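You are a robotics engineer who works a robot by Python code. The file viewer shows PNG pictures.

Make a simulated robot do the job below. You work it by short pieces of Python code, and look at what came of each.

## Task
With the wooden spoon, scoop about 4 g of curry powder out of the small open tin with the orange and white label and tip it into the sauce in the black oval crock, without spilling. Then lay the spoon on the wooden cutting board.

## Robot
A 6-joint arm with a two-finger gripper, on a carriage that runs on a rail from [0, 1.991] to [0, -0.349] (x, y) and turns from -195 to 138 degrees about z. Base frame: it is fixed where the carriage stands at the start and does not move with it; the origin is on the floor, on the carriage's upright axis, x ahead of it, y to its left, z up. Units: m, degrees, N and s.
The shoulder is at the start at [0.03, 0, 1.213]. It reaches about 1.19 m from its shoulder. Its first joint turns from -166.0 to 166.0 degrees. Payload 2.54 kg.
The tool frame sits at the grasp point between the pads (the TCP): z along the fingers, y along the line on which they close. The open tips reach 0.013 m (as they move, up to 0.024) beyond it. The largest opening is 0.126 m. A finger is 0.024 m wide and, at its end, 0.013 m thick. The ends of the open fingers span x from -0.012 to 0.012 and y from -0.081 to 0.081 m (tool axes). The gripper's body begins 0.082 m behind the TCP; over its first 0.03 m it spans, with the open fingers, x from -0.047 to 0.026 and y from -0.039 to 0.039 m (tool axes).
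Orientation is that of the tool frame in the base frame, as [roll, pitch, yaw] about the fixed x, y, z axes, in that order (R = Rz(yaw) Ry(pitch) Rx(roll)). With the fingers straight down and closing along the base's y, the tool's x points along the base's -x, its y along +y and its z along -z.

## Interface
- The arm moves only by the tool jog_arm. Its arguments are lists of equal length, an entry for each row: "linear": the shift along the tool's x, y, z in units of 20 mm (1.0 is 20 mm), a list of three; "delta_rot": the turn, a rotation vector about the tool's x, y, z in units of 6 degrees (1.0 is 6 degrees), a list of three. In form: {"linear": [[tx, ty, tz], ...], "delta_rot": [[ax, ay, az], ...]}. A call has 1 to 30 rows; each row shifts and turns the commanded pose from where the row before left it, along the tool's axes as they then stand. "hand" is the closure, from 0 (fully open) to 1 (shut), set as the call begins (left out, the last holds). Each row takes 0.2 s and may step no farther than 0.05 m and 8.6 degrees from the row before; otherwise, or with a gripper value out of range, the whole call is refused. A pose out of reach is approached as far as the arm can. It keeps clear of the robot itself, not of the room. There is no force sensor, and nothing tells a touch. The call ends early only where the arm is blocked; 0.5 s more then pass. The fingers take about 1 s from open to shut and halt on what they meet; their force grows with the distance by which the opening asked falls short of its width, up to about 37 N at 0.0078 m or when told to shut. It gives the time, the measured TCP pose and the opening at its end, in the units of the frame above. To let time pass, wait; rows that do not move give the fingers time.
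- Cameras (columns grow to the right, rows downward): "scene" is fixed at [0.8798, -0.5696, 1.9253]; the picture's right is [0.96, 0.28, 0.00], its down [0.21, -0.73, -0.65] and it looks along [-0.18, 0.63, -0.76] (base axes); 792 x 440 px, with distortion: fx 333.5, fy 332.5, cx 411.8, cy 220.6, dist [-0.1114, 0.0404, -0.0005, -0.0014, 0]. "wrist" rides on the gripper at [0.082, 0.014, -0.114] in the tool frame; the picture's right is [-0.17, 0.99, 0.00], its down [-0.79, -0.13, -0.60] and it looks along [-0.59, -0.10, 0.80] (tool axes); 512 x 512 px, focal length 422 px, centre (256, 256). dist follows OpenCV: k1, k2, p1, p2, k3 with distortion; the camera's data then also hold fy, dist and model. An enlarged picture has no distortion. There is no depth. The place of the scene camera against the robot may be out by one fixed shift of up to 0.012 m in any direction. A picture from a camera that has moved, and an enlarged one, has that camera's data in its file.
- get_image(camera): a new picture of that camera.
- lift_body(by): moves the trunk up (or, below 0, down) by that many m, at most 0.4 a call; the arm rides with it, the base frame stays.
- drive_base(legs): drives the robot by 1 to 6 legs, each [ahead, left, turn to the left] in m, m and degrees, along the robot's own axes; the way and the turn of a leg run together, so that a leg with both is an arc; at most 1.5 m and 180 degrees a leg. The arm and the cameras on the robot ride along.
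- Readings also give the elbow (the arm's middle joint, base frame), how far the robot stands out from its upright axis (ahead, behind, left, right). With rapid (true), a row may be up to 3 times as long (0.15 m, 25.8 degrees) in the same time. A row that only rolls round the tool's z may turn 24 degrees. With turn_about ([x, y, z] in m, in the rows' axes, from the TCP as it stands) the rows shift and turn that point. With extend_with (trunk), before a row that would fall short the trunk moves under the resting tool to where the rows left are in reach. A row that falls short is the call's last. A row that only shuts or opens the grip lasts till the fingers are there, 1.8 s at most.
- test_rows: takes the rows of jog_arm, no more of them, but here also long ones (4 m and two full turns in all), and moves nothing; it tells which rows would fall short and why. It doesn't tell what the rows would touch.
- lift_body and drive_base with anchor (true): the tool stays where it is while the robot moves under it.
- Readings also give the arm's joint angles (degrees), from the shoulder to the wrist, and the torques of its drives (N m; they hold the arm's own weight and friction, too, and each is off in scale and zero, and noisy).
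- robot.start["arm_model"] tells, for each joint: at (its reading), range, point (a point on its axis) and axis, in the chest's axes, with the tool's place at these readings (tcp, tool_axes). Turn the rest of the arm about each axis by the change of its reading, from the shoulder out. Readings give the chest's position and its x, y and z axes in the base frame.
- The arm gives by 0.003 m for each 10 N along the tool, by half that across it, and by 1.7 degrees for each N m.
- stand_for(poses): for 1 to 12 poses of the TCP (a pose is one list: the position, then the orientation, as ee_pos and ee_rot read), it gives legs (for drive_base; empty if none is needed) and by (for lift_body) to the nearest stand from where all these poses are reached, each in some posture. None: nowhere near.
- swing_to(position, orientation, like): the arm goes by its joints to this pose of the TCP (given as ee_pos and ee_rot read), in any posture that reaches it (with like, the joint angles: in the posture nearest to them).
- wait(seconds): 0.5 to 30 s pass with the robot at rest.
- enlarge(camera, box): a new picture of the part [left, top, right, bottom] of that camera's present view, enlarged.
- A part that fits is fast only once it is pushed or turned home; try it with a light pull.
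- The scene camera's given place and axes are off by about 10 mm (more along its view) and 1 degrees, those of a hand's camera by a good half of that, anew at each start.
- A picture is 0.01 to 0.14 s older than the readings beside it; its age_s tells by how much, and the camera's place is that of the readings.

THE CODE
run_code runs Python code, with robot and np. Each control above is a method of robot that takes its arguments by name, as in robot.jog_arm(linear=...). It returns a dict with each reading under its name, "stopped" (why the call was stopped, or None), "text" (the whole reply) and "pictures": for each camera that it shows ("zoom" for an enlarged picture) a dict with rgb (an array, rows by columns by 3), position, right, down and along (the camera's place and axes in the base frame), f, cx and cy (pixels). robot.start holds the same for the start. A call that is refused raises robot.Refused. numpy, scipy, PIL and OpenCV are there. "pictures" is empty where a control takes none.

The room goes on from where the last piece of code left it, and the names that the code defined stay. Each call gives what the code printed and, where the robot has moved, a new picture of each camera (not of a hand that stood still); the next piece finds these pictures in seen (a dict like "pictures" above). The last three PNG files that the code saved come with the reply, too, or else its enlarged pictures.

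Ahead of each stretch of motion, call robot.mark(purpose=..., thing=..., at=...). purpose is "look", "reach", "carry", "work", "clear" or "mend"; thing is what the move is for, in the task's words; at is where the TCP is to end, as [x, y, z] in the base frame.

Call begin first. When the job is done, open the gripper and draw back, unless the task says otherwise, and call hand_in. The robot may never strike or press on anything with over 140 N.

Request:
begin()

```text
The code runs in /workdir/runs/start0.
t: 0.0
ee_pos: [0.0838, 0.3315, 1.283]
ee_rot: [-179.9, 0.0, -180.0]
finger_gap: 0.1249
joint angles: [-80.7, -21.2, 0.0, 105.7, 0.0, 90.0, 80.7]
joint torques: [0.35, -4.01, -0.7, -21.74, 0.16, 0.13, 0.06]
elbow: [0.0051, -0.162, 1.6319]
trunk travel left (down, up): [-0.433, 0.057]
robot x, y, heading: [-0.0029, 0.0048, -0.0]
stands out: [0.238, 0.238, 2.221, 0.579]
chest position: [0.0003, 0.0006, 1.2134]
chest axes: [[1.0, 0.0, 0.0], [0.0, 1.0, 0.0], [0.0, 0.0, 1.0]]
at 0 s; pictures: scene, wrist
```

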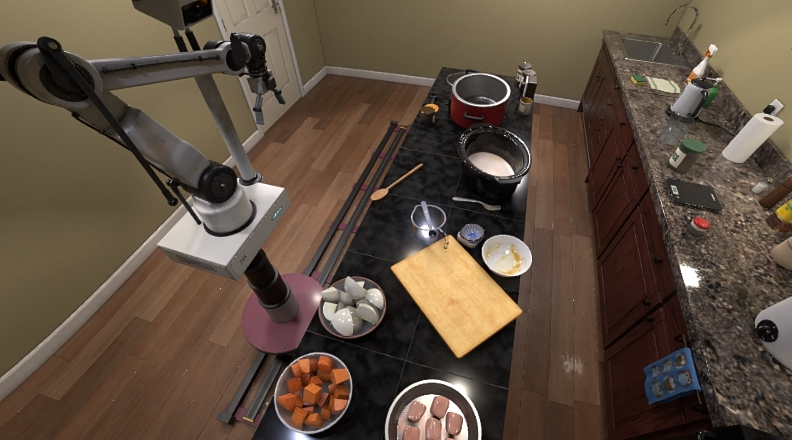

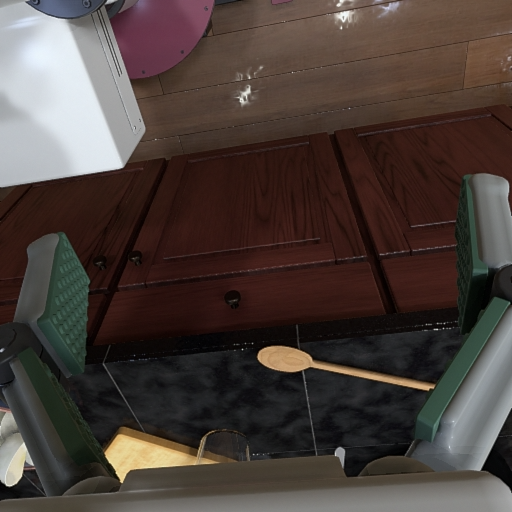

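```python
import pprint
s=robot.start
for k,v in s.items():
    if k!='pictures': print(k, v)
for c,p in s['pictures'].items():
    print(c,{k:v for k,v in p.items() if k!='rgb'})
from PIL import Image
z1=robot.enlarge(camera='scene',box=[400,60,560,150])
z2=robot.enlarge(camera='scene',box=[360,110,560,230])
print(z1['pictures']['zoom'].keys(), z1['pictures']['zoom']['rgb'].shape, z1['text'])
```

```text
stopped None
text t: 0.0
ee_pos: [0.0838, 0.3315, 1.283]
ee_rot: [-179.9, 0.0, -180.0]
finger_gap: 0.1249
joint angles: [-80.7, -21.2, 0.0, 105.7, 0.0, 90.0, 80.7]
joint torques: [0.35, -4.01, -0.7, -21.74, 0.16, 0.13, 0.06]
elbow: [0.0051, -0.162, 1.6319]
trunk travel left (down, up): [-0.433, 0.057]
robot x, y, heading: [-0.0029, 0.0048, -0.0]
stands out: [0.238, 0.238, 2.221, 0.579]
chest position: [0.0003, 0.0006, 1.2134]
chest axes: [[1.0, 0.0, 0.0], [0.0, 1.0, 0.0], [0.0, 0.0, 1.0]]
t 0.0
ee_pos [0.0838, 0.3315, 1.283]
ee_rot [-179.9, 0.0, -180.0]
finger_gap 0.1249
joint angles [-80.7, -21.2, 0.0, 105.7, 0.0, 90.0, 80.7]
joint torques [0.35, -4.01, -0.7, -21.74, 0.16, 0.13, 0.06]
elbow [0.0051, -0.162, 1.6319]
trunk travel left (down, up) [-0.433, 0.057]
robot x, y, heading [-0.0029, 0.0048, -0.0]
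stands out [0.238, 0.238, 2.221, 0.579]
chest position [0.0003, 0.0006, 1.2134]
chest axes [[1.0, 0.0, 0.0], [0.0, 1.0, 0.0], [0.0, 0.0, 1.0]]
arm_model {'at': [-80.74, -21.21, 0.0, 105.71, 0.0, 90.0, 80.74], 'range': [[-164.0, 164.0], [-52.0, 84.0], [0.0, 0.0], [28.0, 167.0], [-164.0, 164.0], [-115.0, 115.0], [-172.0, 172.0]], 'point': [[0.03, 0.0, -0.178], [0.03, 0.0, 0.0], [0.0222, -0.0479, 0.1251], [0.004, -0.1597, 0.4169], [0.0679, 0.2325, 0.3051], [0.084, 0.3312, 0.3051], [0.084, 0.3312, 0.2401]], 'axis': [[0.0, 0.0, -1.0], [0.0, 0.0, 0.0], [0.0, 0.0, 0.0], [0.0, 0.0, 0.0], [0.1609, 0.987, 0.0], [-0.987, 0.1609, 0.0], [0.0, 0.0, -1.0]], 'slides': [False, False, False, False, False, False, False], 'tcp': [0.084, 0.3312, 0.0694], 'tool_axes': [[-1.0, 0.0, 0.0], [0.0, 1.0, 0.0], [0.0, 0.0, -1.0]]}
scene {'position': array([ 0.8798, -0.5696,  1.9253]), 'right': array([0.9604, 0.2785, 0.    ]), 'down': array([ 0.2107, -0.7268, -0.6538]), 'along': array([-0.1821,  0.6279, -0.7567]), 'f': 333.5, 'cx': 411.8, 'cy': 220.6, 'fy': 332.5, 'dist': array([-0.1114,  0.0404, -0.0005, -0.0014,  0.    ]), 'model': 'radial', 'age_s': 0.119}
wrist {'position': array([0.0017, 0.346 , 1.3962]), 'right': array([ 1.645e-01,  9.864e-01, -5.000e-04]), 'down': array([ 0.7903, -0.1315,  0.5985]), 'along': array([ 0.5902, -0.0988, -0.8012]), 'f': 421.9, 'cx': 256.0, 'cy': 256.0, 'age_s': 0.116}
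dict_keys(['position', 'right', 'down', 'along', 'f', 'cx', 'cy', 'age_s', 'rgb']) (441, 792, 3) 4.53 times; it has an f, cx and cy of its own
at 0 s; pictures: 002_zoom.png, 003_zoom.png
```

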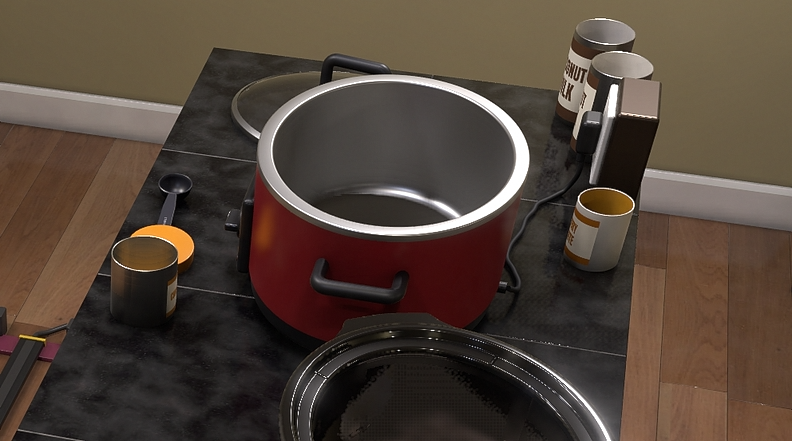

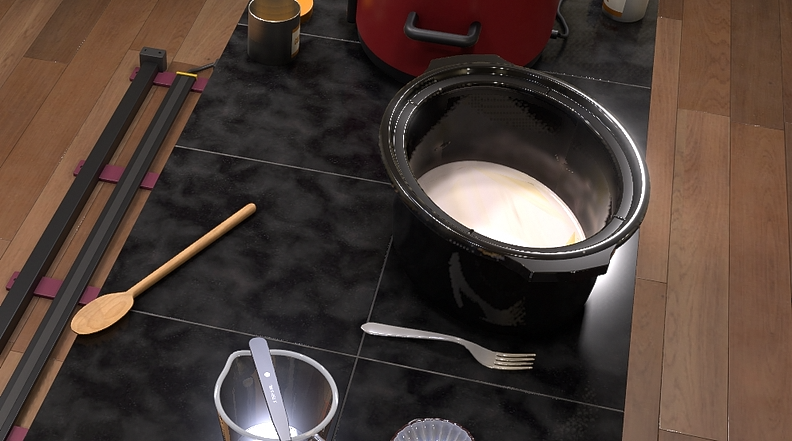

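```python
z3=robot.enlarge(camera='scene',box=[405,85,465,135])
z4=robot.enlarge(camera='scene',box=[495,60,560,120])
z5=robot.enlarge(camera='scene',box=[360,155,440,210])
for z in (z3,z4,z5): print(z['text'], z['pictures']['zoom']['rgb'].shape)
```

```text
8.41 times; it has an f, cx and cy of its own (441, 792, 3)
6.69 times; it has an f, cx and cy of its own (441, 792, 3)
7.93 times; it has an f, cx and cy of its own (441, 792, 3)
at 0 s; pictures: 004_zoom.png, 005_zoom.png, 006_zoom.png
```

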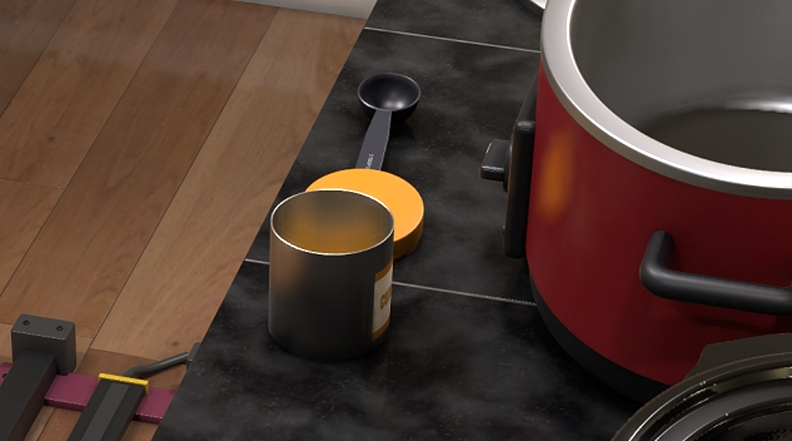

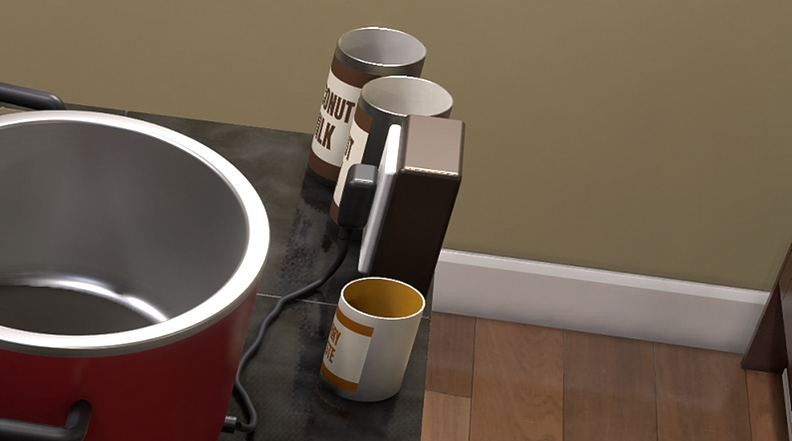

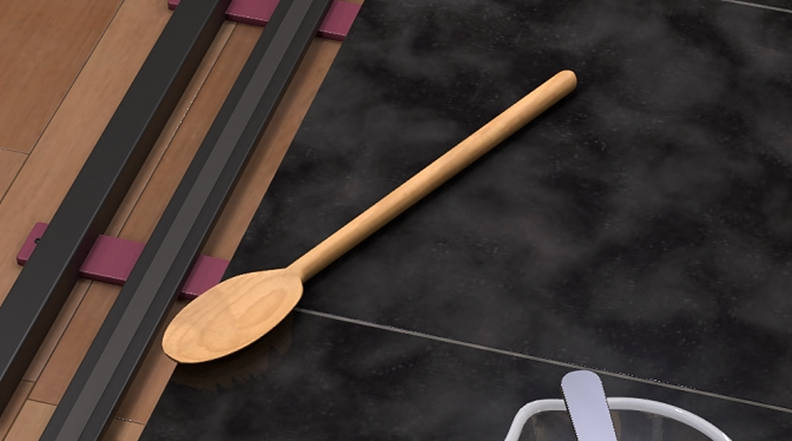

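```python
import cv2
from scipy.spatial.transform import Rotation as Rot
np.set_printoptions(precision=4,suppress=True)
def ray(p,u,v):
    if 'dist' in p and p['dist'] is not None:
        K=np.array([[p['f'],0,p['cx']],[0,p.get('fy',p['f']),p['cy']],[0,0,1.]])
        xy=cv2.undistortPointsIter(np.array([[[u,v]]],float),K,np.array(p['dist'],float),None,None,(3,100,1e-9))[0,0]
    else: xy=np.array([(u-p['cx'])/p['f'],(v-p['cy'])/p['f']])
    d=xy[0]*np.array(p['right'])+xy[1]*np.array(p['down'])+np.array(p['along'])
    return np.array(p['position'],float),d/np.linalg.norm(d)
def onz(p,u,v,z):
    o,d=ray(p,u,v); return o+d*(z-o[2])/d[2]
def tri(*rs):
    A=np.zeros((3,3));b=np.zeros(3)
    for o,d in rs:
        M=np.eye(3)-np.outer(d,d);A+=M;b+=M@o
    x=np.linalg.solve(A,b)
    return x,[round(float(np.linalg.norm(np.cross(x-o,d))),4) for o,d in rs]
def proj(p,X):
    X=np.atleast_2d(X)-p['position']
    c=np.stack([X@p['right'],X@p['down'],X@p['along']],1)
    x=c[:,0]/c[:,2];y=c[:,1]/c[:,2]
    if 'dist' in p:
        k1,k2,p1,p2,k3=p['dist'];r2=x*x+y*y;f=1+k1*r2+k2*r2**2+k3*r2**3
        x,y=x*f+2*p1*x*y+p2*(r2+2*x*x),y*f+p1*(r2+2*y*y)+2*p2*x*y
    return np.stack([x*p['f']+p['cx'],y*p.get('fy',p['f'])+p['cy']],1)
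w1=robot.enlarge(camera='wrist',box=[240,300,450,430])
w2=robot.enlarge(camera='wrist',box=[60,320,260,490])
z6=robot.enlarge(camera='scene',box=[330,190,540,370])
W1=w1['pictures']['zoom'];W2=w2['pictures']['zoom'];Z6=z6['pictures']['zoom'];Z5=z5['pictures']['zoom'];Z3=z3['pictures']['zoom'];Z2=z2['pictures']['zoom'];Z1=z1['pictures']['zoom']
for z in (W1,W2,Z6): print(z['rgb'].shape,z['f'],z['cx'],z['cy'])
```

```text
(512, 512, 3) 1028.5 39.0 -9.8
(512, 512, 3) 1080.0 501.8 -125.4
(441, 792, 3) 785.5 337.6 73.4
at 0 s; pictures: 007_zoom.png, 008_zoom.png, 009_zoom.png
```

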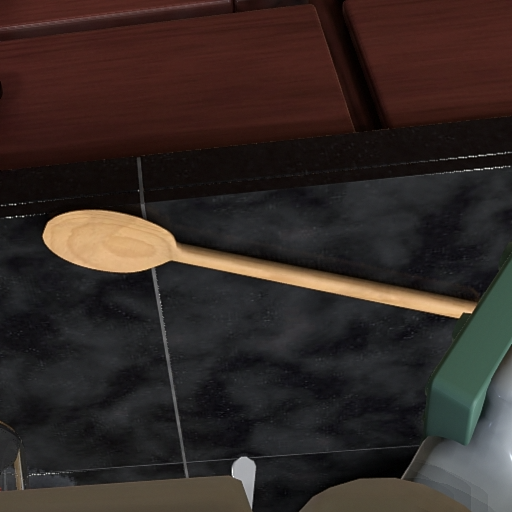

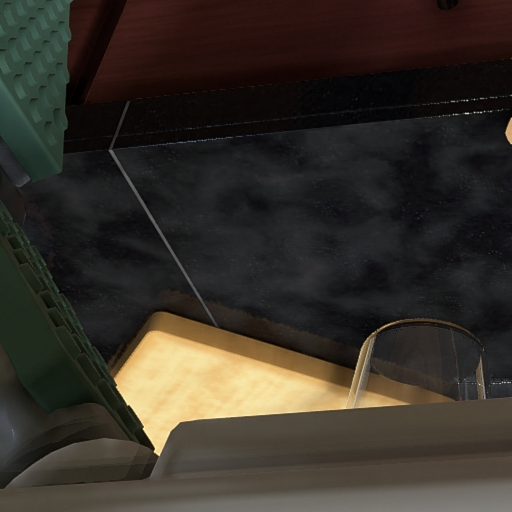

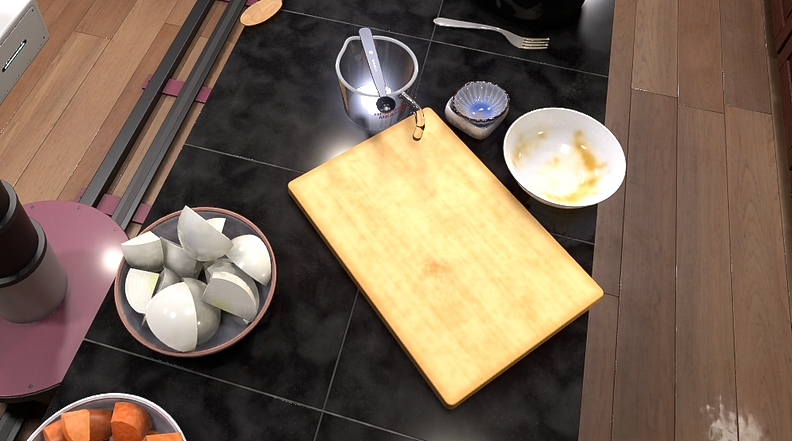

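```python
print('spoon tip',tri(ray(W1,42,232),ray(Z5,167,358)))
print('spoon neck',tri(ray(W1,175,250),ray(Z5,296,272)))
print('tile joint at edge',tri(ray(W2,111,150),ray(Z6,185,144)))
print('tile joint cross',tri(ray(W1,185,463),ray(Z2,357,357)))
print('fork end',tri(ray(W1,243,457),ray(Z2,361,328)))
print('board corner',tri(ray(W2,155,311),ray(Z6,288,185)))
for H in (0.86,0.88,0.90):
  print(H)
  for n,p,u,v in [('tip',Z5,167,358),('neck',Z5,296,272),('end',Z5,573,74),('tinbase front',Z3,322,359),('cornerNW',Z1,213,48),('edge',Z6,185,144),('edge',Z2,176,146),('edge',Z2,107,305),('edge',Z3,245,261),('edge',Z6,83,340),('cross',Z2,357,357),('cross',Z6,323,410)]:
    print('  ',n,onz(p,u,v,H))
  for n,p,u,v in [('tip',W1,42,232),('neck',W1,175,250),('edge',W2,111,150),('edge',W1,143,203),('cross',W1,185,463)]:
    print('  w',n,onz(p,u,v,H))
```

```text
spoon tip (array([0.4731, 0.2669, 0.993 ]), [0.0025, 0.0025])
spoon neck (array([0.5115, 0.3449, 0.9877]), [0.0001, 0.0001])
tile joint at edge (array([0.4743, 0.026 , 0.975 ]), [0.0036, 0.0036])
tile joint cross (array([0.7797, 0.3302, 0.9766]), [0.0007, 0.0007])
fork end (array([0.7751, 0.3746, 0.978 ]), [0.001, 0.001])
board corner (array([ 0.6425, -0.0044,  0.9781]), [0.0001, 0.0001])
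0.86
   tip [0.4142 0.383  0.86  ]
   neck [0.4614 0.4693 0.86  ]
   end [0.5697 0.6861 0.86  ]
   tinbase front [0.5055 1.024  0.86  ]
   cornerNW [0.4231 1.8072 0.86  ]
   edge [0.4229 0.0947 0.86  ]
   edge [0.4243 0.7839 0.86  ]
   edge [0.4393 0.4403 0.86  ]
   edge [0.4239 1.1254 0.86  ]
   edge [ 0.4205 -0.2529  0.86  ]
   cross [0.7672 0.4398 0.86  ]
   cross [ 0.7671 -0.2498  0.86  ]
  w tip [0.6321 0.243  0.86  ]
  w neck [0.6711 0.3447 0.86  ]
  w edge [ 0.6072 -0.0586  0.86  ]
  w edge [0.6115 0.3252 0.86  ]
  w cross [0.9972 0.3264 0.86  ]
0.88
   tip [0.423  0.3651 0.88  ]
   neck [0.4692 0.4498 0.88  ]
   end [0.5755 0.6625 0.88  ]
   tinbase front [0.5125 0.9941 0.88  ]
   cornerNW [0.4317 1.7626 0.88  ]
   edge [0.4315 0.0822 0.88  ]
   edge [0.4328 0.7585 0.88  ]
   edge [0.4476 0.4213 0.88  ]
   edge [0.4325 1.0935 0.88  ]
   edge [ 0.4292 -0.2588  0.88  ]
   cross [0.7693 0.4208 0.88  ]
   cross [ 0.7692 -0.2558  0.88  ]
  w tip [0.6085 0.2469 0.88  ]
  w neck [0.6461 0.3447 0.88  ]
  w edge [ 0.5846 -0.0435  0.88  ]
  w edge [0.5887 0.326  0.88  ]
  w cross [0.9601 0.3271 0.88  ]
0.9
   tip [0.4317 0.3472 0.9   ]
   neck [0.4771 0.4303 0.9   ]
   end [0.5813 0.639  0.9   ]
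   tinbase front [0.5195 0.9642 0.9   ]
   cornerNW [0.4403 1.718  0.9   ]
   edge [0.4401 0.0697 0.9   ]
   edge [0.4414 0.7331 0.9   ]
   edge [0.4559 0.4024 0.9   ]
   edge [0.4411 1.0617 0.9   ]
   edge [ 0.4378 -0.2648  0.9   ]
   cross [0.7714 0.4019 0.9   ]
   cross [ 0.7714 -0.2618  0.9   ]
  w tip [0.585  0.2507 0.9   ]
  w neck [0.6212 0.3448 0.9   ]
  w edge [ 0.562  -0.0284  0.9   ]
  w edge [0.566  0.3268 0.9   ]
  w cross [0.923  0.3279 0.9   ]
at 0 s; pictures: none, as the robot has not moved
```

```python
H=0.975
for n,p,u,v,h in [('tip',Z5,167,358,.015),('neck',Z5,296,272,.012),('end',Z5,573,74,.007),('bowlL',Z5,214,286,.015),('bowlR',Z5,255,342,.015),('tinbase front',Z3,322,359,0),('cornerNW',Z1,213,48,0),('edge',Z6,185,144,0),('edge',Z2,176,146,0),('edge',Z3,245,261,0),('edge',Z6,83,340,0),('cross',Z2,357,357,0),('cross',Z6,323,410,0),
  ('b1',Z6,288,185,.015),('b2',Z6,429,107,.015),('b3',Z6,605,295,.015),('b4',Z6,450,407,.015),('farEdge',Z2,624,410,0)]:
    print('  ',n,onz(p,u,v,H+h))
# tin rim ellipse
def circfit(P):
    A=np.c_[2*P[:,0],2*P[:,1],np.ones(len(P))];b=(P[:,:2]**2).sum(1)
    s=np.linalg.lstsq(A,b,rcond=None)[0];r=np.sqrt(s[2]+s[0]**2+s[1]**2)
    return s[:2],r,np.std(np.linalg.norm(P[:,:2]-s[:2],axis=1))
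im=Image.fromarray(Z3['rgb']).crop((250,150,450,380)).resize((800,920),Image.BICUBIC);im.save('tin.png')
im=Image.fromarray(Z5['rgb']).crop((150,240,330,380)).resize((900,700),Image.BICUBIC);im.save('bowl.png')
z7=robot.enlarge(camera='scene',box=[445,115,545,210]);Z7=z7['pictures']['zoom']
Image.fromarray(Z7['rgb']).save('crock.png')
```

```text
tip [0.471  0.2667 0.99  ]
   neck [0.5112 0.3454 0.987 ]
   end [0.6052 0.5423 0.982 ]
   bowlL [0.4758 0.3212 0.99  ]
   bowlR [0.5091 0.2893 0.99  ]
   tinbase front [0.5459 0.852  0.975 ]
   cornerNW [0.4724 1.5506 0.975 ]
   edge [0.4722 0.0229 0.975 ]
   edge [0.4735 0.6378 0.975 ]
   edge [0.4732 0.9424 0.975 ]
   edge [ 0.4701 -0.2871  0.975 ]
   cross [0.7794 0.3308 0.975 ]
   cross [ 0.7793 -0.2843  0.975 ]
   b1 [ 0.6455 -0.0114  0.99  ]
   b2 [0.8067 0.1804 0.99  ]
   b3 [ 1.0828 -0.0551  0.99  ]
   b4 [ 0.9203 -0.2449  0.99  ]
   farEdge [1.0671 0.334  0.975 ]
at 0 s; pictures: tin.png, bowl.png, crock.png
```

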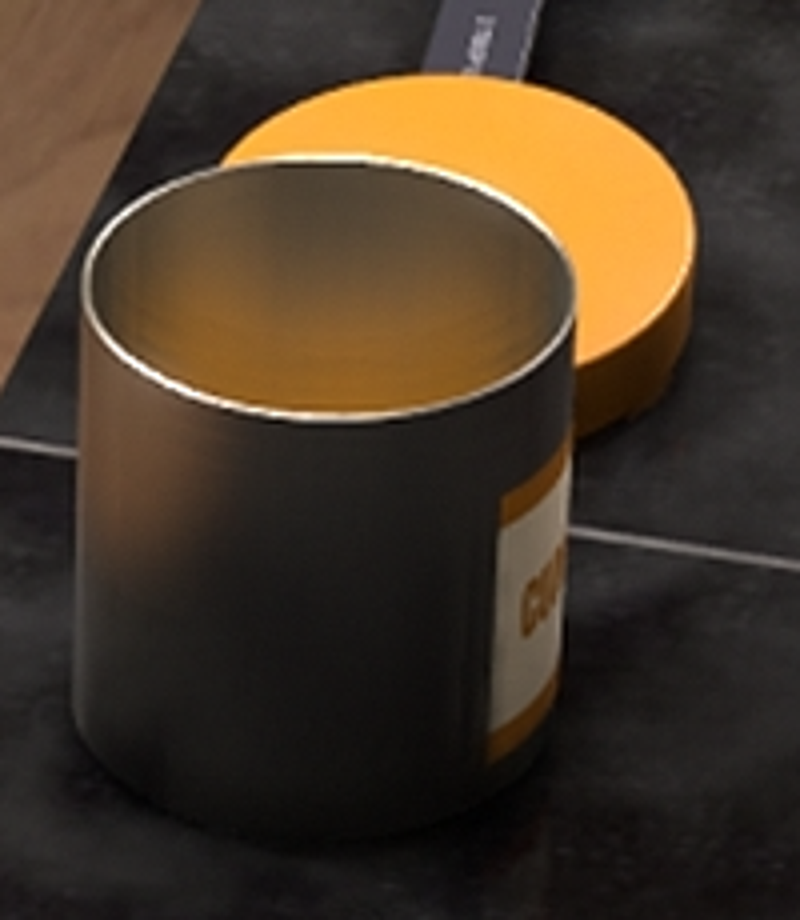

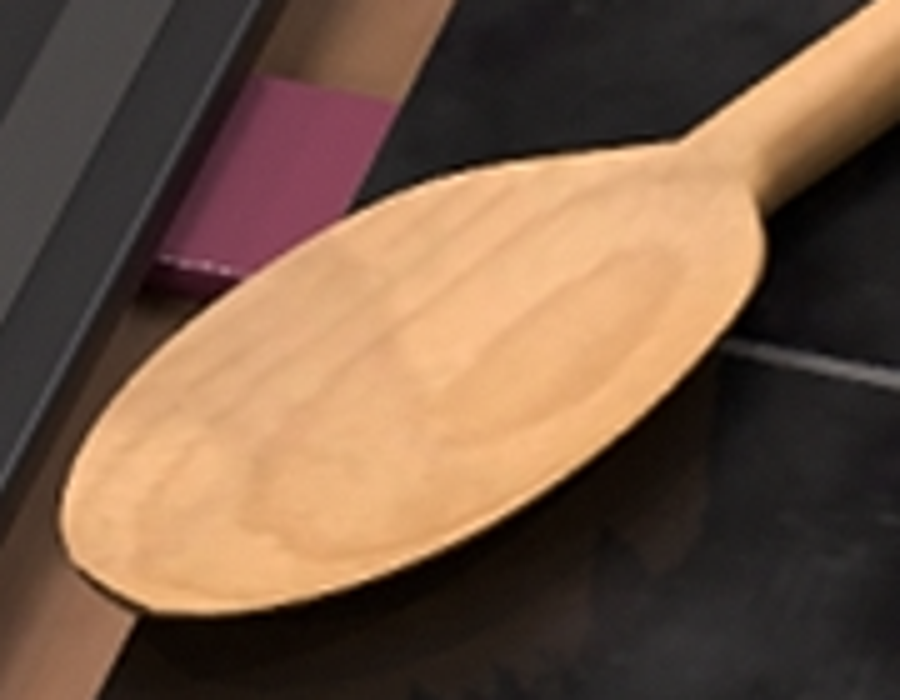

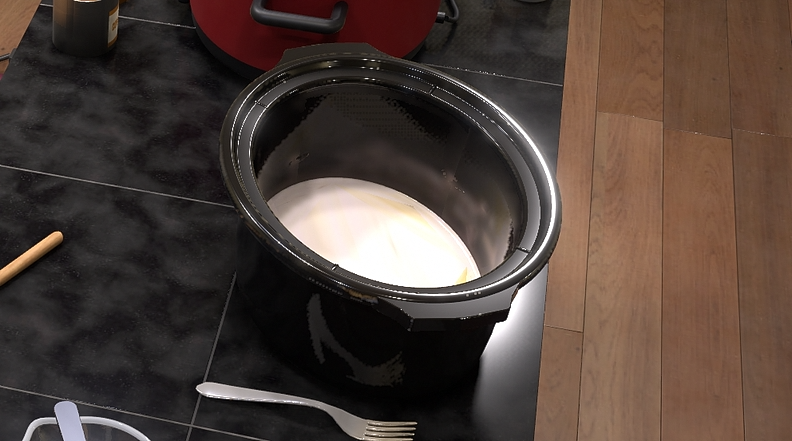

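```python
def c2z(u,v): return (250+(u+.5)/4-.5,150+(v+.5)/4-.5)
rim=[(86,290),(110,228),(200,175),(330,157),(450,180),(540,232),(575,295),(545,357),(450,405),(330,418),(200,392),(115,343)]
base=[(73,720),(100,768),(180,820),(290,842),(400,832),(500,785),(555,725)]
Pb=np.array([onz(Z3,*c2z(*q),H) for q in base]);print('base',circfit(Pb))
for h in (0.06,0.07,0.075,0.08,0.085,0.09):
    P=np.array([onz(Z3,*c2z(*q),H+h) for q in rim]);print(h,circfit(P))
# lid
lid=[(225,160),(300,100),(440,73),(600,112),(695,235),(660,315),(580,368)]
P=np.array([onz(Z3,*c2z(*q),H+.016) for q in lid]);print('lid',circfit(P))
# crock
outer=[(220,150),(232,105),(275,68),(400,60),(480,93),(540,145),(561,205),(550,255),(515,290),(400,305),(310,277),(250,225)]
inner=[(252,160),(268,110),(330,80),(400,82),(470,115),(515,165),(527,215),(510,262),(450,288),(380,283),(310,250),(265,205)]
for h in (0.14,0.16,0.18):
    for nm,pts in (('outer',outer),('inner',inner)):
        P=np.array([onz(Z7,*q,H+h) for q in pts]);e=cv2.fitEllipse((P[:,:2]*1000).astype(np.float32));print(h,nm,np.round(e[0]),np.round(e[1]),round(e[2]))
for q in [(245,290),(290,345),(350,385),(420,398),(470,380),(490,335)]: print(onz(Z7,*q,H))
sauce=[(268,200),(290,184),(330,177),(380,183),(430,210),(465,245),(480,275)]
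for h in (.03,.05):
  print([onz(Z7,*q,H+h)[:2].round(3).tolist() for q in sauce])
# red cooker
red=[(257,160),(290,100),(400,73),(500,110),(530,165),(500,210),(400,240),(290,212)]
for h in (.16,.18,.2):
    P=np.array([onz(Z1,*q,H+h) for q in red]);print('red',h,circfit(P))
P=np.array([onz(Z1,*q,H) for q in [(255,305),(275,333),(305,348),(480,332)]]);print(P)
im=Image.fromarray(Z7['rgb']).astype if False else None
g=(np.clip((Z7['rgb']/255.)**0.45,0,1)*255).astype(np.uint8);Image.fromarray(g).save('crock_g.png')
```

```text
base (array([0.54  , 0.8871]), np.float64(0.03636176317423096), np.float64(0.000616951373333747))
0.06 (array([0.5368, 0.9029]), np.float64(0.03587946345747739), np.float64(0.0004775086254317053))
0.07 (array([0.5407, 0.8863]), np.float64(0.03547645926273952), np.float64(0.00047214516788441014))
0.075 (array([0.5426, 0.8781]), np.float64(0.035274957165350646), np.float64(0.00046946343911085454))
0.08 (array([0.5445, 0.8698]), np.float64(0.03507345506799249), np.float64(0.0004667817103371721))
0.085 (array([0.5465, 0.8615]), np.float64(0.03487195297062898), np.float64(0.0004640999815636063))
0.09 (array([0.5484, 0.8533]), np.float64(0.03467045087326802), np.float64(0.00046141825278994914))
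lid (array([0.5328, 0.9981]), np.float64(0.04228455210572095), np.float64(0.0024792245520372275))
0.14 outer [897. 549.] [290. 360.] 23
0.14 inner [898. 541.] [233. 299.] 23
0.16 outer [896. 521.] [283. 351.] 23
0.16 inner [897. 514.] [227. 292.] 23
0.18 outer [896. 494.] [276. 342.] 23
0.18 inner [897. 486.] [221. 284.] 23
[0.7926 0.5188 0.975 ]
[0.8458 0.4559 0.975 ]
[0.9057 0.4196 0.975 ]
[0.9675 0.4207 0.975 ]
[1.0081 0.4559 0.975 ]
[1.0207 0.5204 0.975 ]
[[0.793, 0.62], [0.81, 0.651], [0.846, 0.673], [0.895, 0.678], [0.947, 0.649], [0.984, 0.605], [1.001, 0.566]]
[[0.795, 0.594], [0.811, 0.625], [0.847, 0.646], [0.894, 0.65], [0.945, 0.622], [0.982, 0.58], [0.998, 0.541]]
red 0.16 (array([0.7756, 1.007 ]), np.float64(0.16232415306533804), np.float64(0.014563740565323197))
red 0.18 (array([0.7782, 0.9671]), np.float64(0.15821624080251592), np.float64(0.014195178232909621))
red 0.2 (array([0.7809, 0.9272]), np.float64(0.1541083285396978), np.float64(0.013826615900495977))
[[0.6601 0.9309 0.975 ]
 [0.6924 0.8827 0.975 ]
 [0.7294 0.8636 0.975 ]
 [0.9094 0.9477 0.975 ]]
at 0 s; pictures: crock_g.png
```

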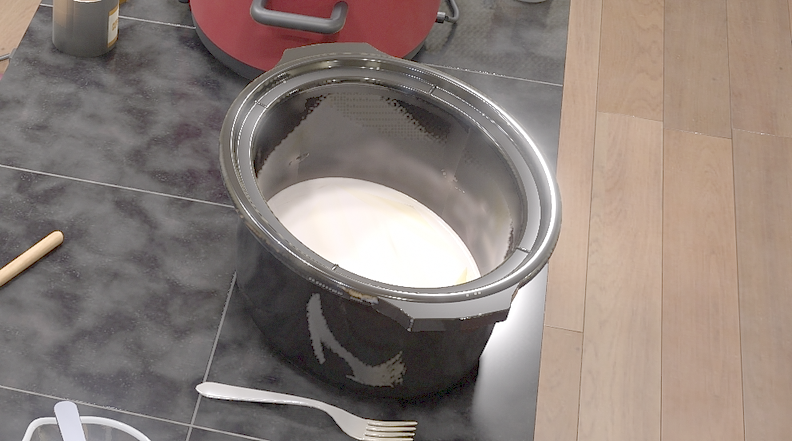

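```python
from scipy.spatial.transform import Slerp
import pickle
def Rof(r): return Rot.from_euler('xyz',r['ee_rot'],degrees=True).as_matrix()
def Pof(r): return np.array(r['ee_pos'],float)
def Rsp(az,pitch,roll=0):
    # spoon frame: x = handle->bowl, z = out of the bowl; pitch>0 = tip down
    return Rot.from_euler('ZYX',[az,pitch,roll],degrees=True).as_matrix()
A_T=14.0
def Rtool_in_spoon(a):
    a=np.radians(a); z=np.array([np.sin(a),0,-np.cos(a)]); x=-np.array([np.cos(a),0,np.sin(a)]); return np.c_[x,np.cross(z,x),z]
def rows(P0,R0,poses):
    L=[];D=[];P,R=P0,R0
    for p,r in poses:
        L.append((R.T@(p-P)/0.02).tolist());D.append((Rot.from_matrix(R.T@r).as_rotvec(degrees=True)/6).tolist());P,R=p,r
    return L,D
def ease(n,e=0.3):
    t=np.linspace(0,1,2001);v=np.minimum(1,np.minimum(t,1-t)/e);v=np.sin(v*np.pi/2)**2*0.85+0.15*v;s=np.cumsum(v);s/=s[-1]
    return np.interp(np.arange(1,n+1)/n,t,s)
def bez(ctrl,s):
    c=[np.array(x,float) for x in ctrl]
    while len(c)>1: c=[(1-s)*a+s*b for a,b in zip(c[:-1],c[1:])]
    return c[0]
def path(ctrl,R0,R1,n,e=0.3):
    sl=Slerp([0,1],Rot.from_matrix([R0,R1]))
    return [(bez(ctrl,s),sl(min(1,s)).as_matrix()) for s in ease(n,e)]
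LOG=[]
def show(r):
    print({k:r.get(k) for k in ('t','ee_pos','ee_rot','finger_gap','joint angles','stopped')})
def stat(L,D): print('rows',len(L),'max step',max(np.linalg.norm(L,axis=1))*.02,max(np.linalg.norm(D,axis=1))*6)
cur=robot.start
az0=-115.5
Rg=Rsp(az0,0)@Rtool_in_spoon(A_T)
G=np.array([0.551,0.4285,H+0.009])
Pg=G-Rg[:,2]*0.018
Ppre=Pg-Rg[:,2]*0.075
P0,R0=Pof(cur),Rof(cur)
poses=path([P0,[0.35,0.40,1.28],Ppre-Rg[:,2]*0.10,Ppre],R0,Rg,22,0.25)
L,D=rows(P0,R0,poses);stat(L,D)
t=robot.test_rows(linear=L,delta_rot=D);print(t['text'])
print(Ppre,Rot.from_matrix(Rg).as_euler('xyz',degrees=True))
```

```text
rows 22 max step 0.046459064979604385 7.031879262636502
would fall short: row 10, 11, 12, 13, 14, 15, 16, 17, 18, 19, 20 (row 10: the arm would meet the robot's body; short by 0.038 m and 7.0 degrees; another posture of the arm reaches the last pose; with extend_with the robot looks for a place from which the rows are in reach)
[0.5607 0.4488 1.0742] [180.   14.   64.5]
at 0 s; pictures: scene, wrist
```

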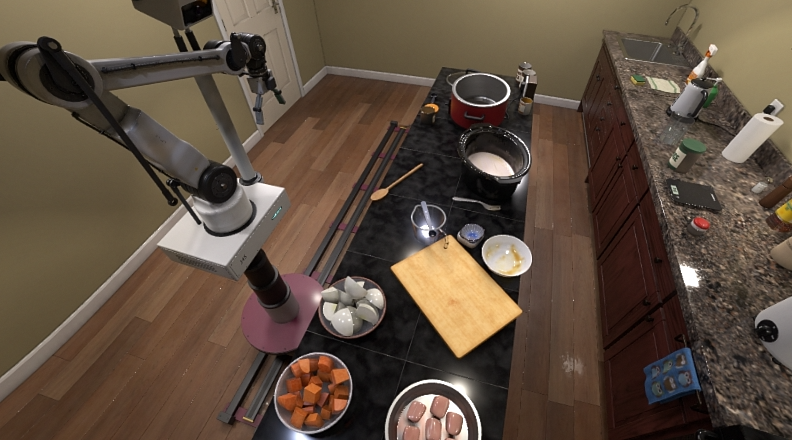

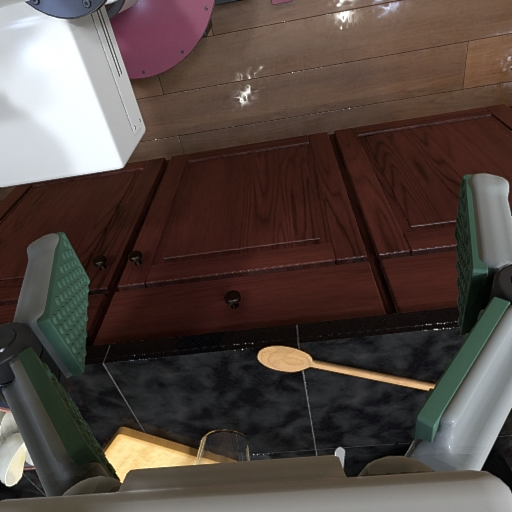

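```python
z8=robot.enlarge(camera='scene',box=[100,0,330,290]);Z8=z8['pictures']['zoom']
S=robot.start['pictures']['scene'];Wc=robot.start['pictures']['wrist']
print('mast base',tri(ray(S,250,178),ray(Wc,65,-15)))
print('chest corner',tri(ray(S,289,189),ray(Wc,143,130)))
def eul(R): return Rot.from_matrix(R).as_euler('xyz',degrees=True).tolist()
print(robot.stand_for(poses=[list(Ppre)+eul(Rg),list(Pg)+eul(Rg)])['text'])
# test single long rows to different azimuths at radius 0.6
for azd in (100,90,80,70,60,50,40,30,20,10,0,-20):
    p=np.array([0.03+0.65*np.cos(np.radians(azd)),0.65*np.sin(np.radians(azd)),1.15])
    L,D=rows(P0,R0,[(p,R0)])
    print(azd,robot.test_rows(linear=L,delta_rot=D)['text'].split('\n')[0][:260])
```

```text
mast base (array([-0.006 ,  0.201 ,  1.0477]), [0.0135, 0.0135])
chest corner (array([0.1296, 0.2185, 1.0015]), [0.0042, 0.0042])
legs: []
by: 0.0
100 would fall short: row 1 (row 1: the arm would meet the robot's body; short by 0.369 m and 0.0 degrees; no clear posture reaches the last pose from here; with extend_with the robot looks for a place from which the rows are in reach)
90 would fall short: row 1 (row 1: the arm would meet the robot's body; short by 0.344 m and 0.0 degrees; no clear posture reaches the last pose from here; it does with the tool turned by [-21.0, 21.0, 0.0] degrees about the base axes; with extend_with the robot 
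80 would fall short: row 1 (row 1: the arm would meet the robot's body; short by 0.335 m and 0.0 degrees; no clear posture reaches the last pose from here; it does with the tool turned by [-21.0, 21.0, 0.0] degrees about the base axes; with extend_with the robot 
70 would fall short: row 1 (row 1: the arm would meet the robot's body; short by 0.341 m and 0.0 degrees; no clear posture reaches the last pose from here; it does with the tool turned by [-11.0, 11.0, 0.0] degrees about the base axes; with extend_with the robot 
60 would fall short: row 1 (row 1: the arm would meet the robot's body; short by 0.352 m and 0.0 degrees; the last pose is in reach with the trunk moved by 0.05 m; with extend_with the robot looks for a place from which the rows are in reach)
50 would fall short: row 1 (row 1: the arm would meet the robot's body; short by 0.17 m and 0.0 degrees; another posture of the arm reaches the last pose; with extend_with the robot looks for a place from which the rows are in reach)
40 every row is in reach
30 every row is in reach
20 every row is in reach
10 every row is in reach
0 every row is in reach
-20 every row is in reach
at 0 s; pictures: scene, wrist, 013_zoom.png
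```

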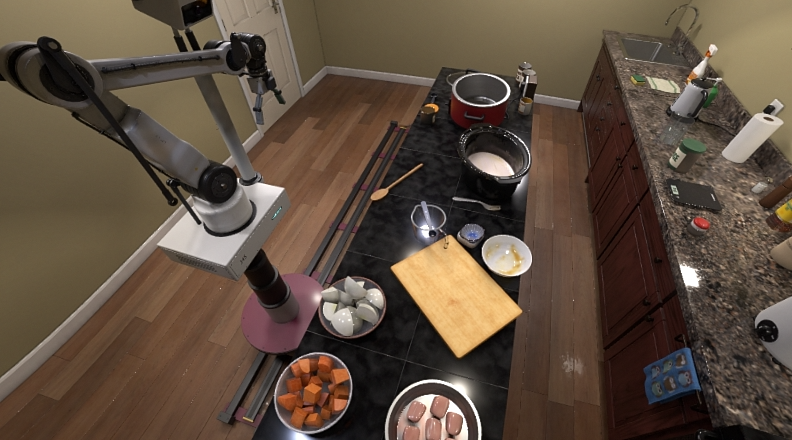

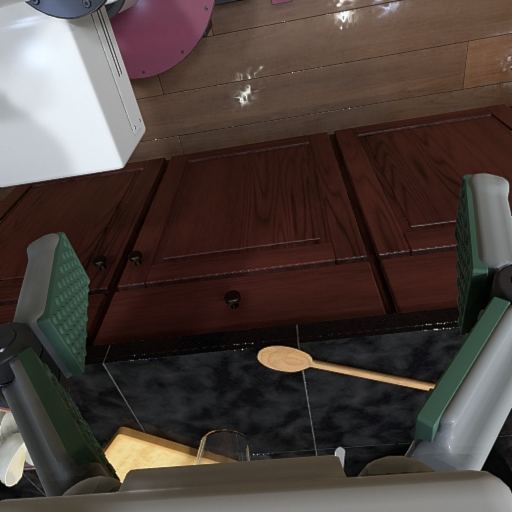

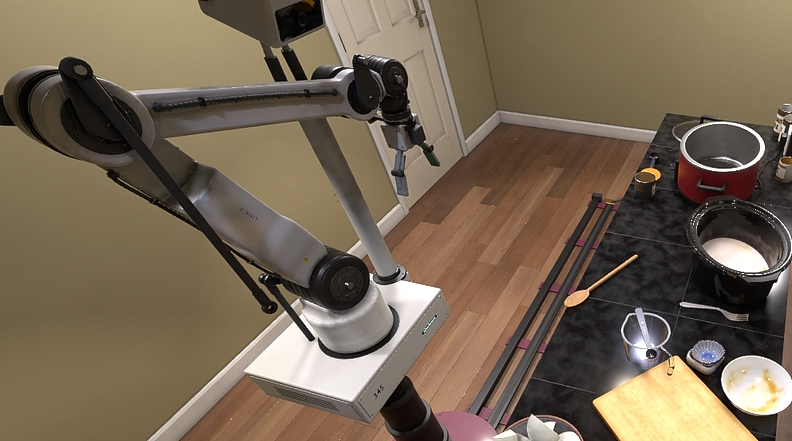

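```python
robot.mark(purpose='reach',thing='wooden spoon',at=[0.084,1.11,1.283])
cur=robot.drive_base(legs=[[0,0.78,0]]);print(cur['text'])
```

```text
t: 4.4
ee_pos: [0.0859, 1.0983, 1.2814]
ee_rot: [180.0, 0.0, 179.8]
finger_gap: 0.1249
joint angles: [-80.7, -21.2, 0.0, 105.7, 0.0, 90.0, 80.7]
joint torques: [0.64, -3.67, -0.64, -21.61, 0.26, 0.19, 0.0]
elbow: [-0.0003, 0.6071, 1.631]
trunk travel left (down, up): [-0.433, 0.057]
robot x, y, heading: [-0.0012, 0.7665, -0.3]
stands out: [0.238, 0.238, 1.455, 1.347]
chest position: [-0.0, 0.7684, 1.2132]
chest axes: [[1.0, -0.0061, -0.0004], [0.0061, 1.0, 0.0], [0.0004, 0.0, 1.0]]
at 4 s; pictures: scene, wrist
```

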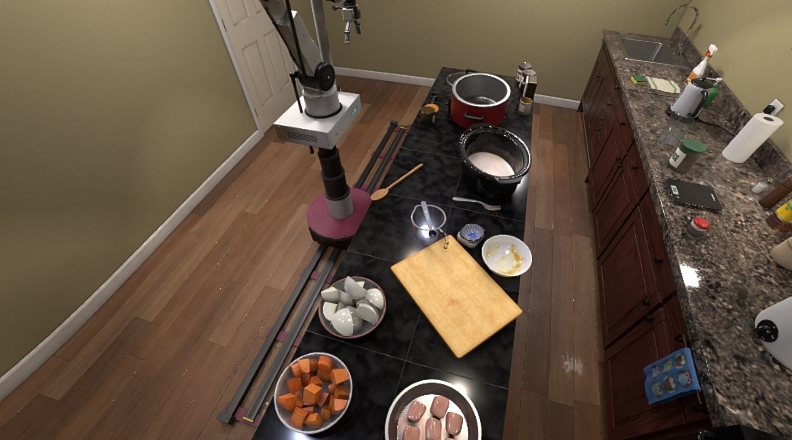

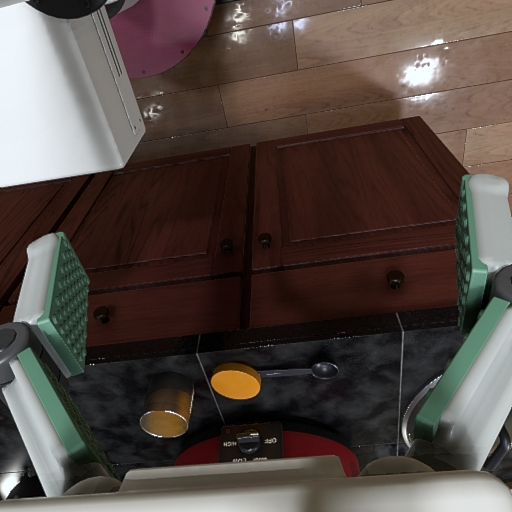

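```python
wa=robot.enlarge(camera='wrist',box=[120,355,220,455]);WA=wa['pictures']['zoom'];curA=cur;WAfull=seen['wrist']
Image.fromarray(WA['rgb']).resize((1024,1024),Image.BICUBIC).save('a.png')
print({k:v for k,v in WA.items() if k!='rgb'})
```

```text
{'position': array([0.003 , 1.1136, 1.3974]), 'right': array([0.1708, 0.9854, 0.0019]), 'down': array([ 0.7901, -0.1381,  0.5972]), 'along': array([ 0.5887, -0.1005, -0.8021]), 'f': 2159.9, 'cx': 696.3, 'cy': -506.9, 'age_s': 0.11}
at 4 s; pictures: a.png
```

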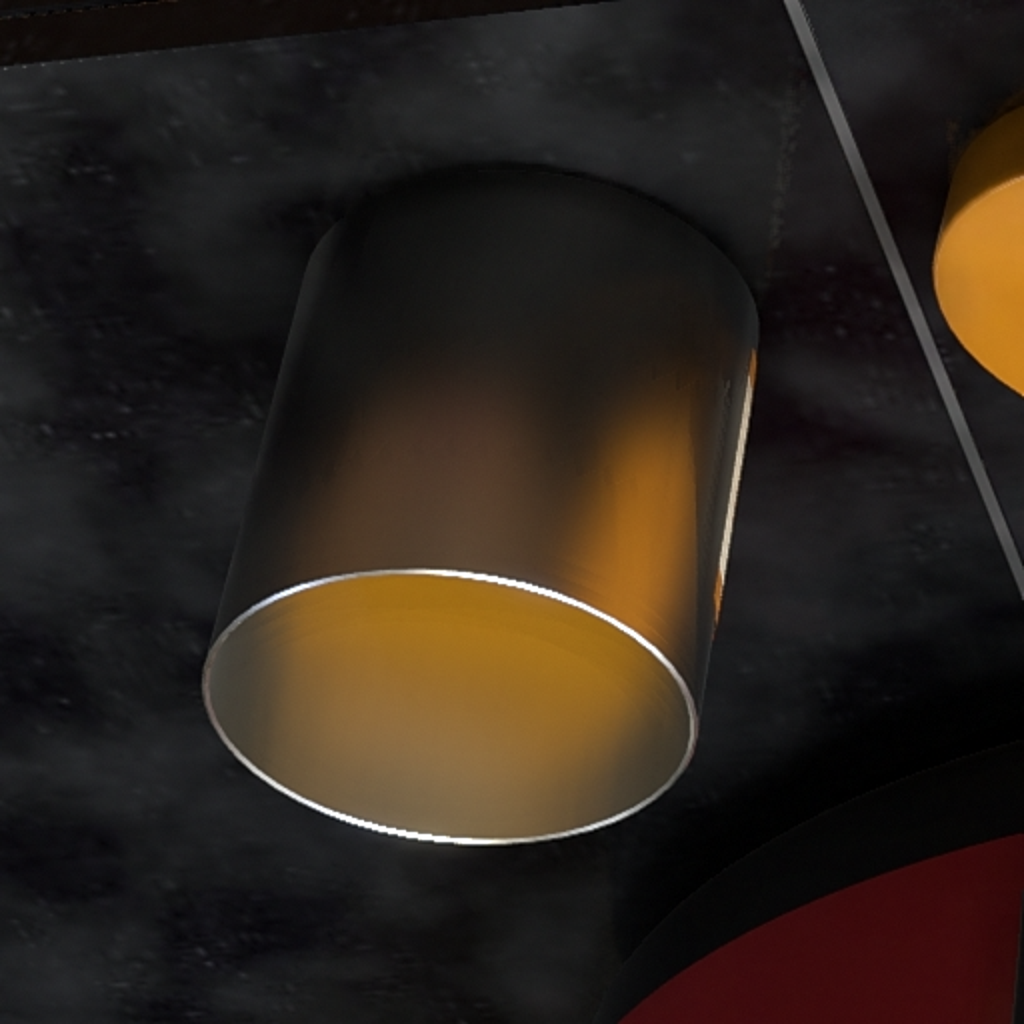

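```python
def go(poses,hand=None,test=True,P0=None,R0=None,**kw):
    global cur
    L,D=rows(Pof(cur) if P0 is None else P0,Rof(cur) if R0 is None else R0,poses);stat(L,D)
    if test:
        t=robot.test_rows(linear=L,delta_rot=D)['text'].split('\n')[0]
        if 'every row is in reach' not in t: print('NOT MOVED:',t);return None
    if hand is not None: kw['hand']=hand
    cur=robot.jog_arm(linear=L,delta_rot=D,**kw);show(cur);LOG.append(cur)
    print('err',Pof(cur)-poses[-1][0],Rot.from_matrix(Rof(cur)@poses[-1][1].T).as_rotvec(degrees=True))
    return cur
Plook=np.array([0.475,0.895,1.21]);Rlook=Rsp(-35,0)@Rtool_in_spoon(0)
P0,R0=Pof(cur),Rof(cur)
poses=path([P0,[0.25,1.04,1.283],[0.43,0.98,1.24],Plook],R0,Rlook,14,0.25)
robot.mark(purpose='look',thing='curry powder in the tin',at=Plook.tolist())
go(poses)
wb=robot.enlarge(camera='wrist',box=[170,90,350,270]);WB=wb['pictures']['zoom'];curB=cur
```

```text
rows 14 max step 0.04968598724558687 3.3142857142857256
{'t': 7.6, 'ee_pos': [0.4742, 0.8961, 1.2115], 'ee_rot': [-180.0, -0.2, 145.1], 'finger_gap': 0.1249, 'joint angles': [-16.4, 1.2, 0.0, 121.1, 0.1, 90.1, 50.9], 'stopped': None}
err [-0.0008  0.0011  0.0015] [0.1146 0.1639 0.1   ]
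at 8 s; pictures: scene, wrist, 033_zoom.png
```

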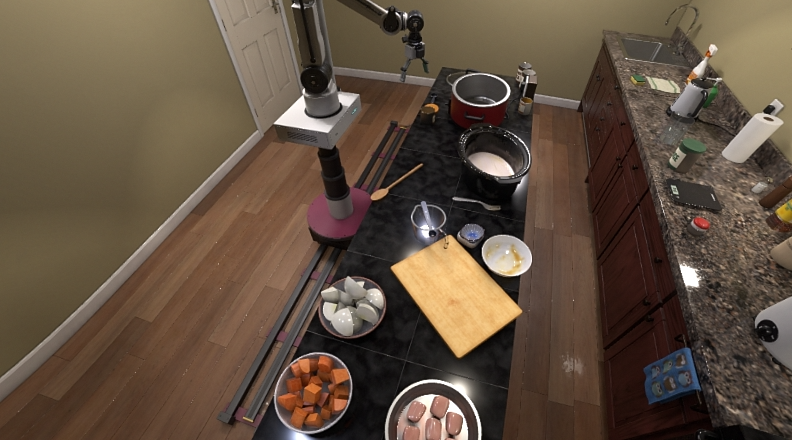

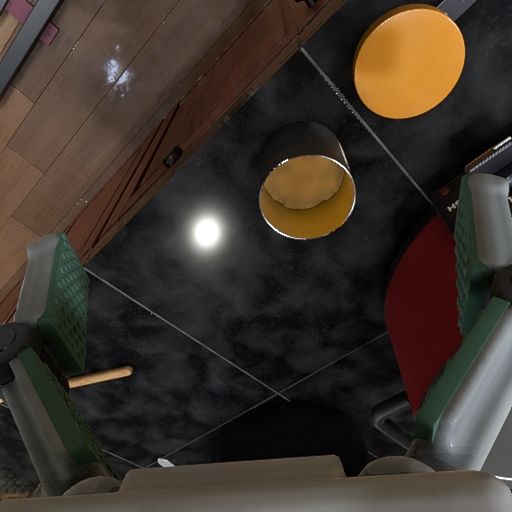

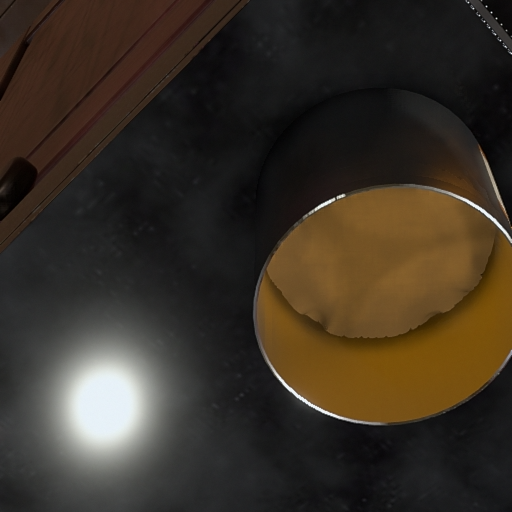

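```python
wb=robot.enlarge(camera='wrist',box=[240,112,376,248]);WB=wb['pictures']['zoom'];WBfull=seen['wrist']
Image.fromarray(WB['rgb']).resize((1024,1024),Image.BICUBIC).save('a.png')
print({k:v for k,v in WB.items() if k!='rgb'})
Image.fromarray(WBfull['rgb']).resize((1024,1024),Image.BICUBIC).save('b.png')
Image.fromarray(WAfull['rgb']).resize((1024,1024),Image.BICUBIC).save('c.png')
```

```text
{'position': array([0.4141, 0.9542, 1.325 ]), 'right': array([ 0.6996,  0.7145, -0.0003]), 'down': array([ 0.5746, -0.5623,  0.5947]), 'along': array([ 0.4247, -0.4162, -0.804 ]), 'f': 1588.2, 'cx': 60.2, 'cy': 542.1, 'age_s': 0.111}
at 8 s; pictures: a.png, b.png, c.png
```

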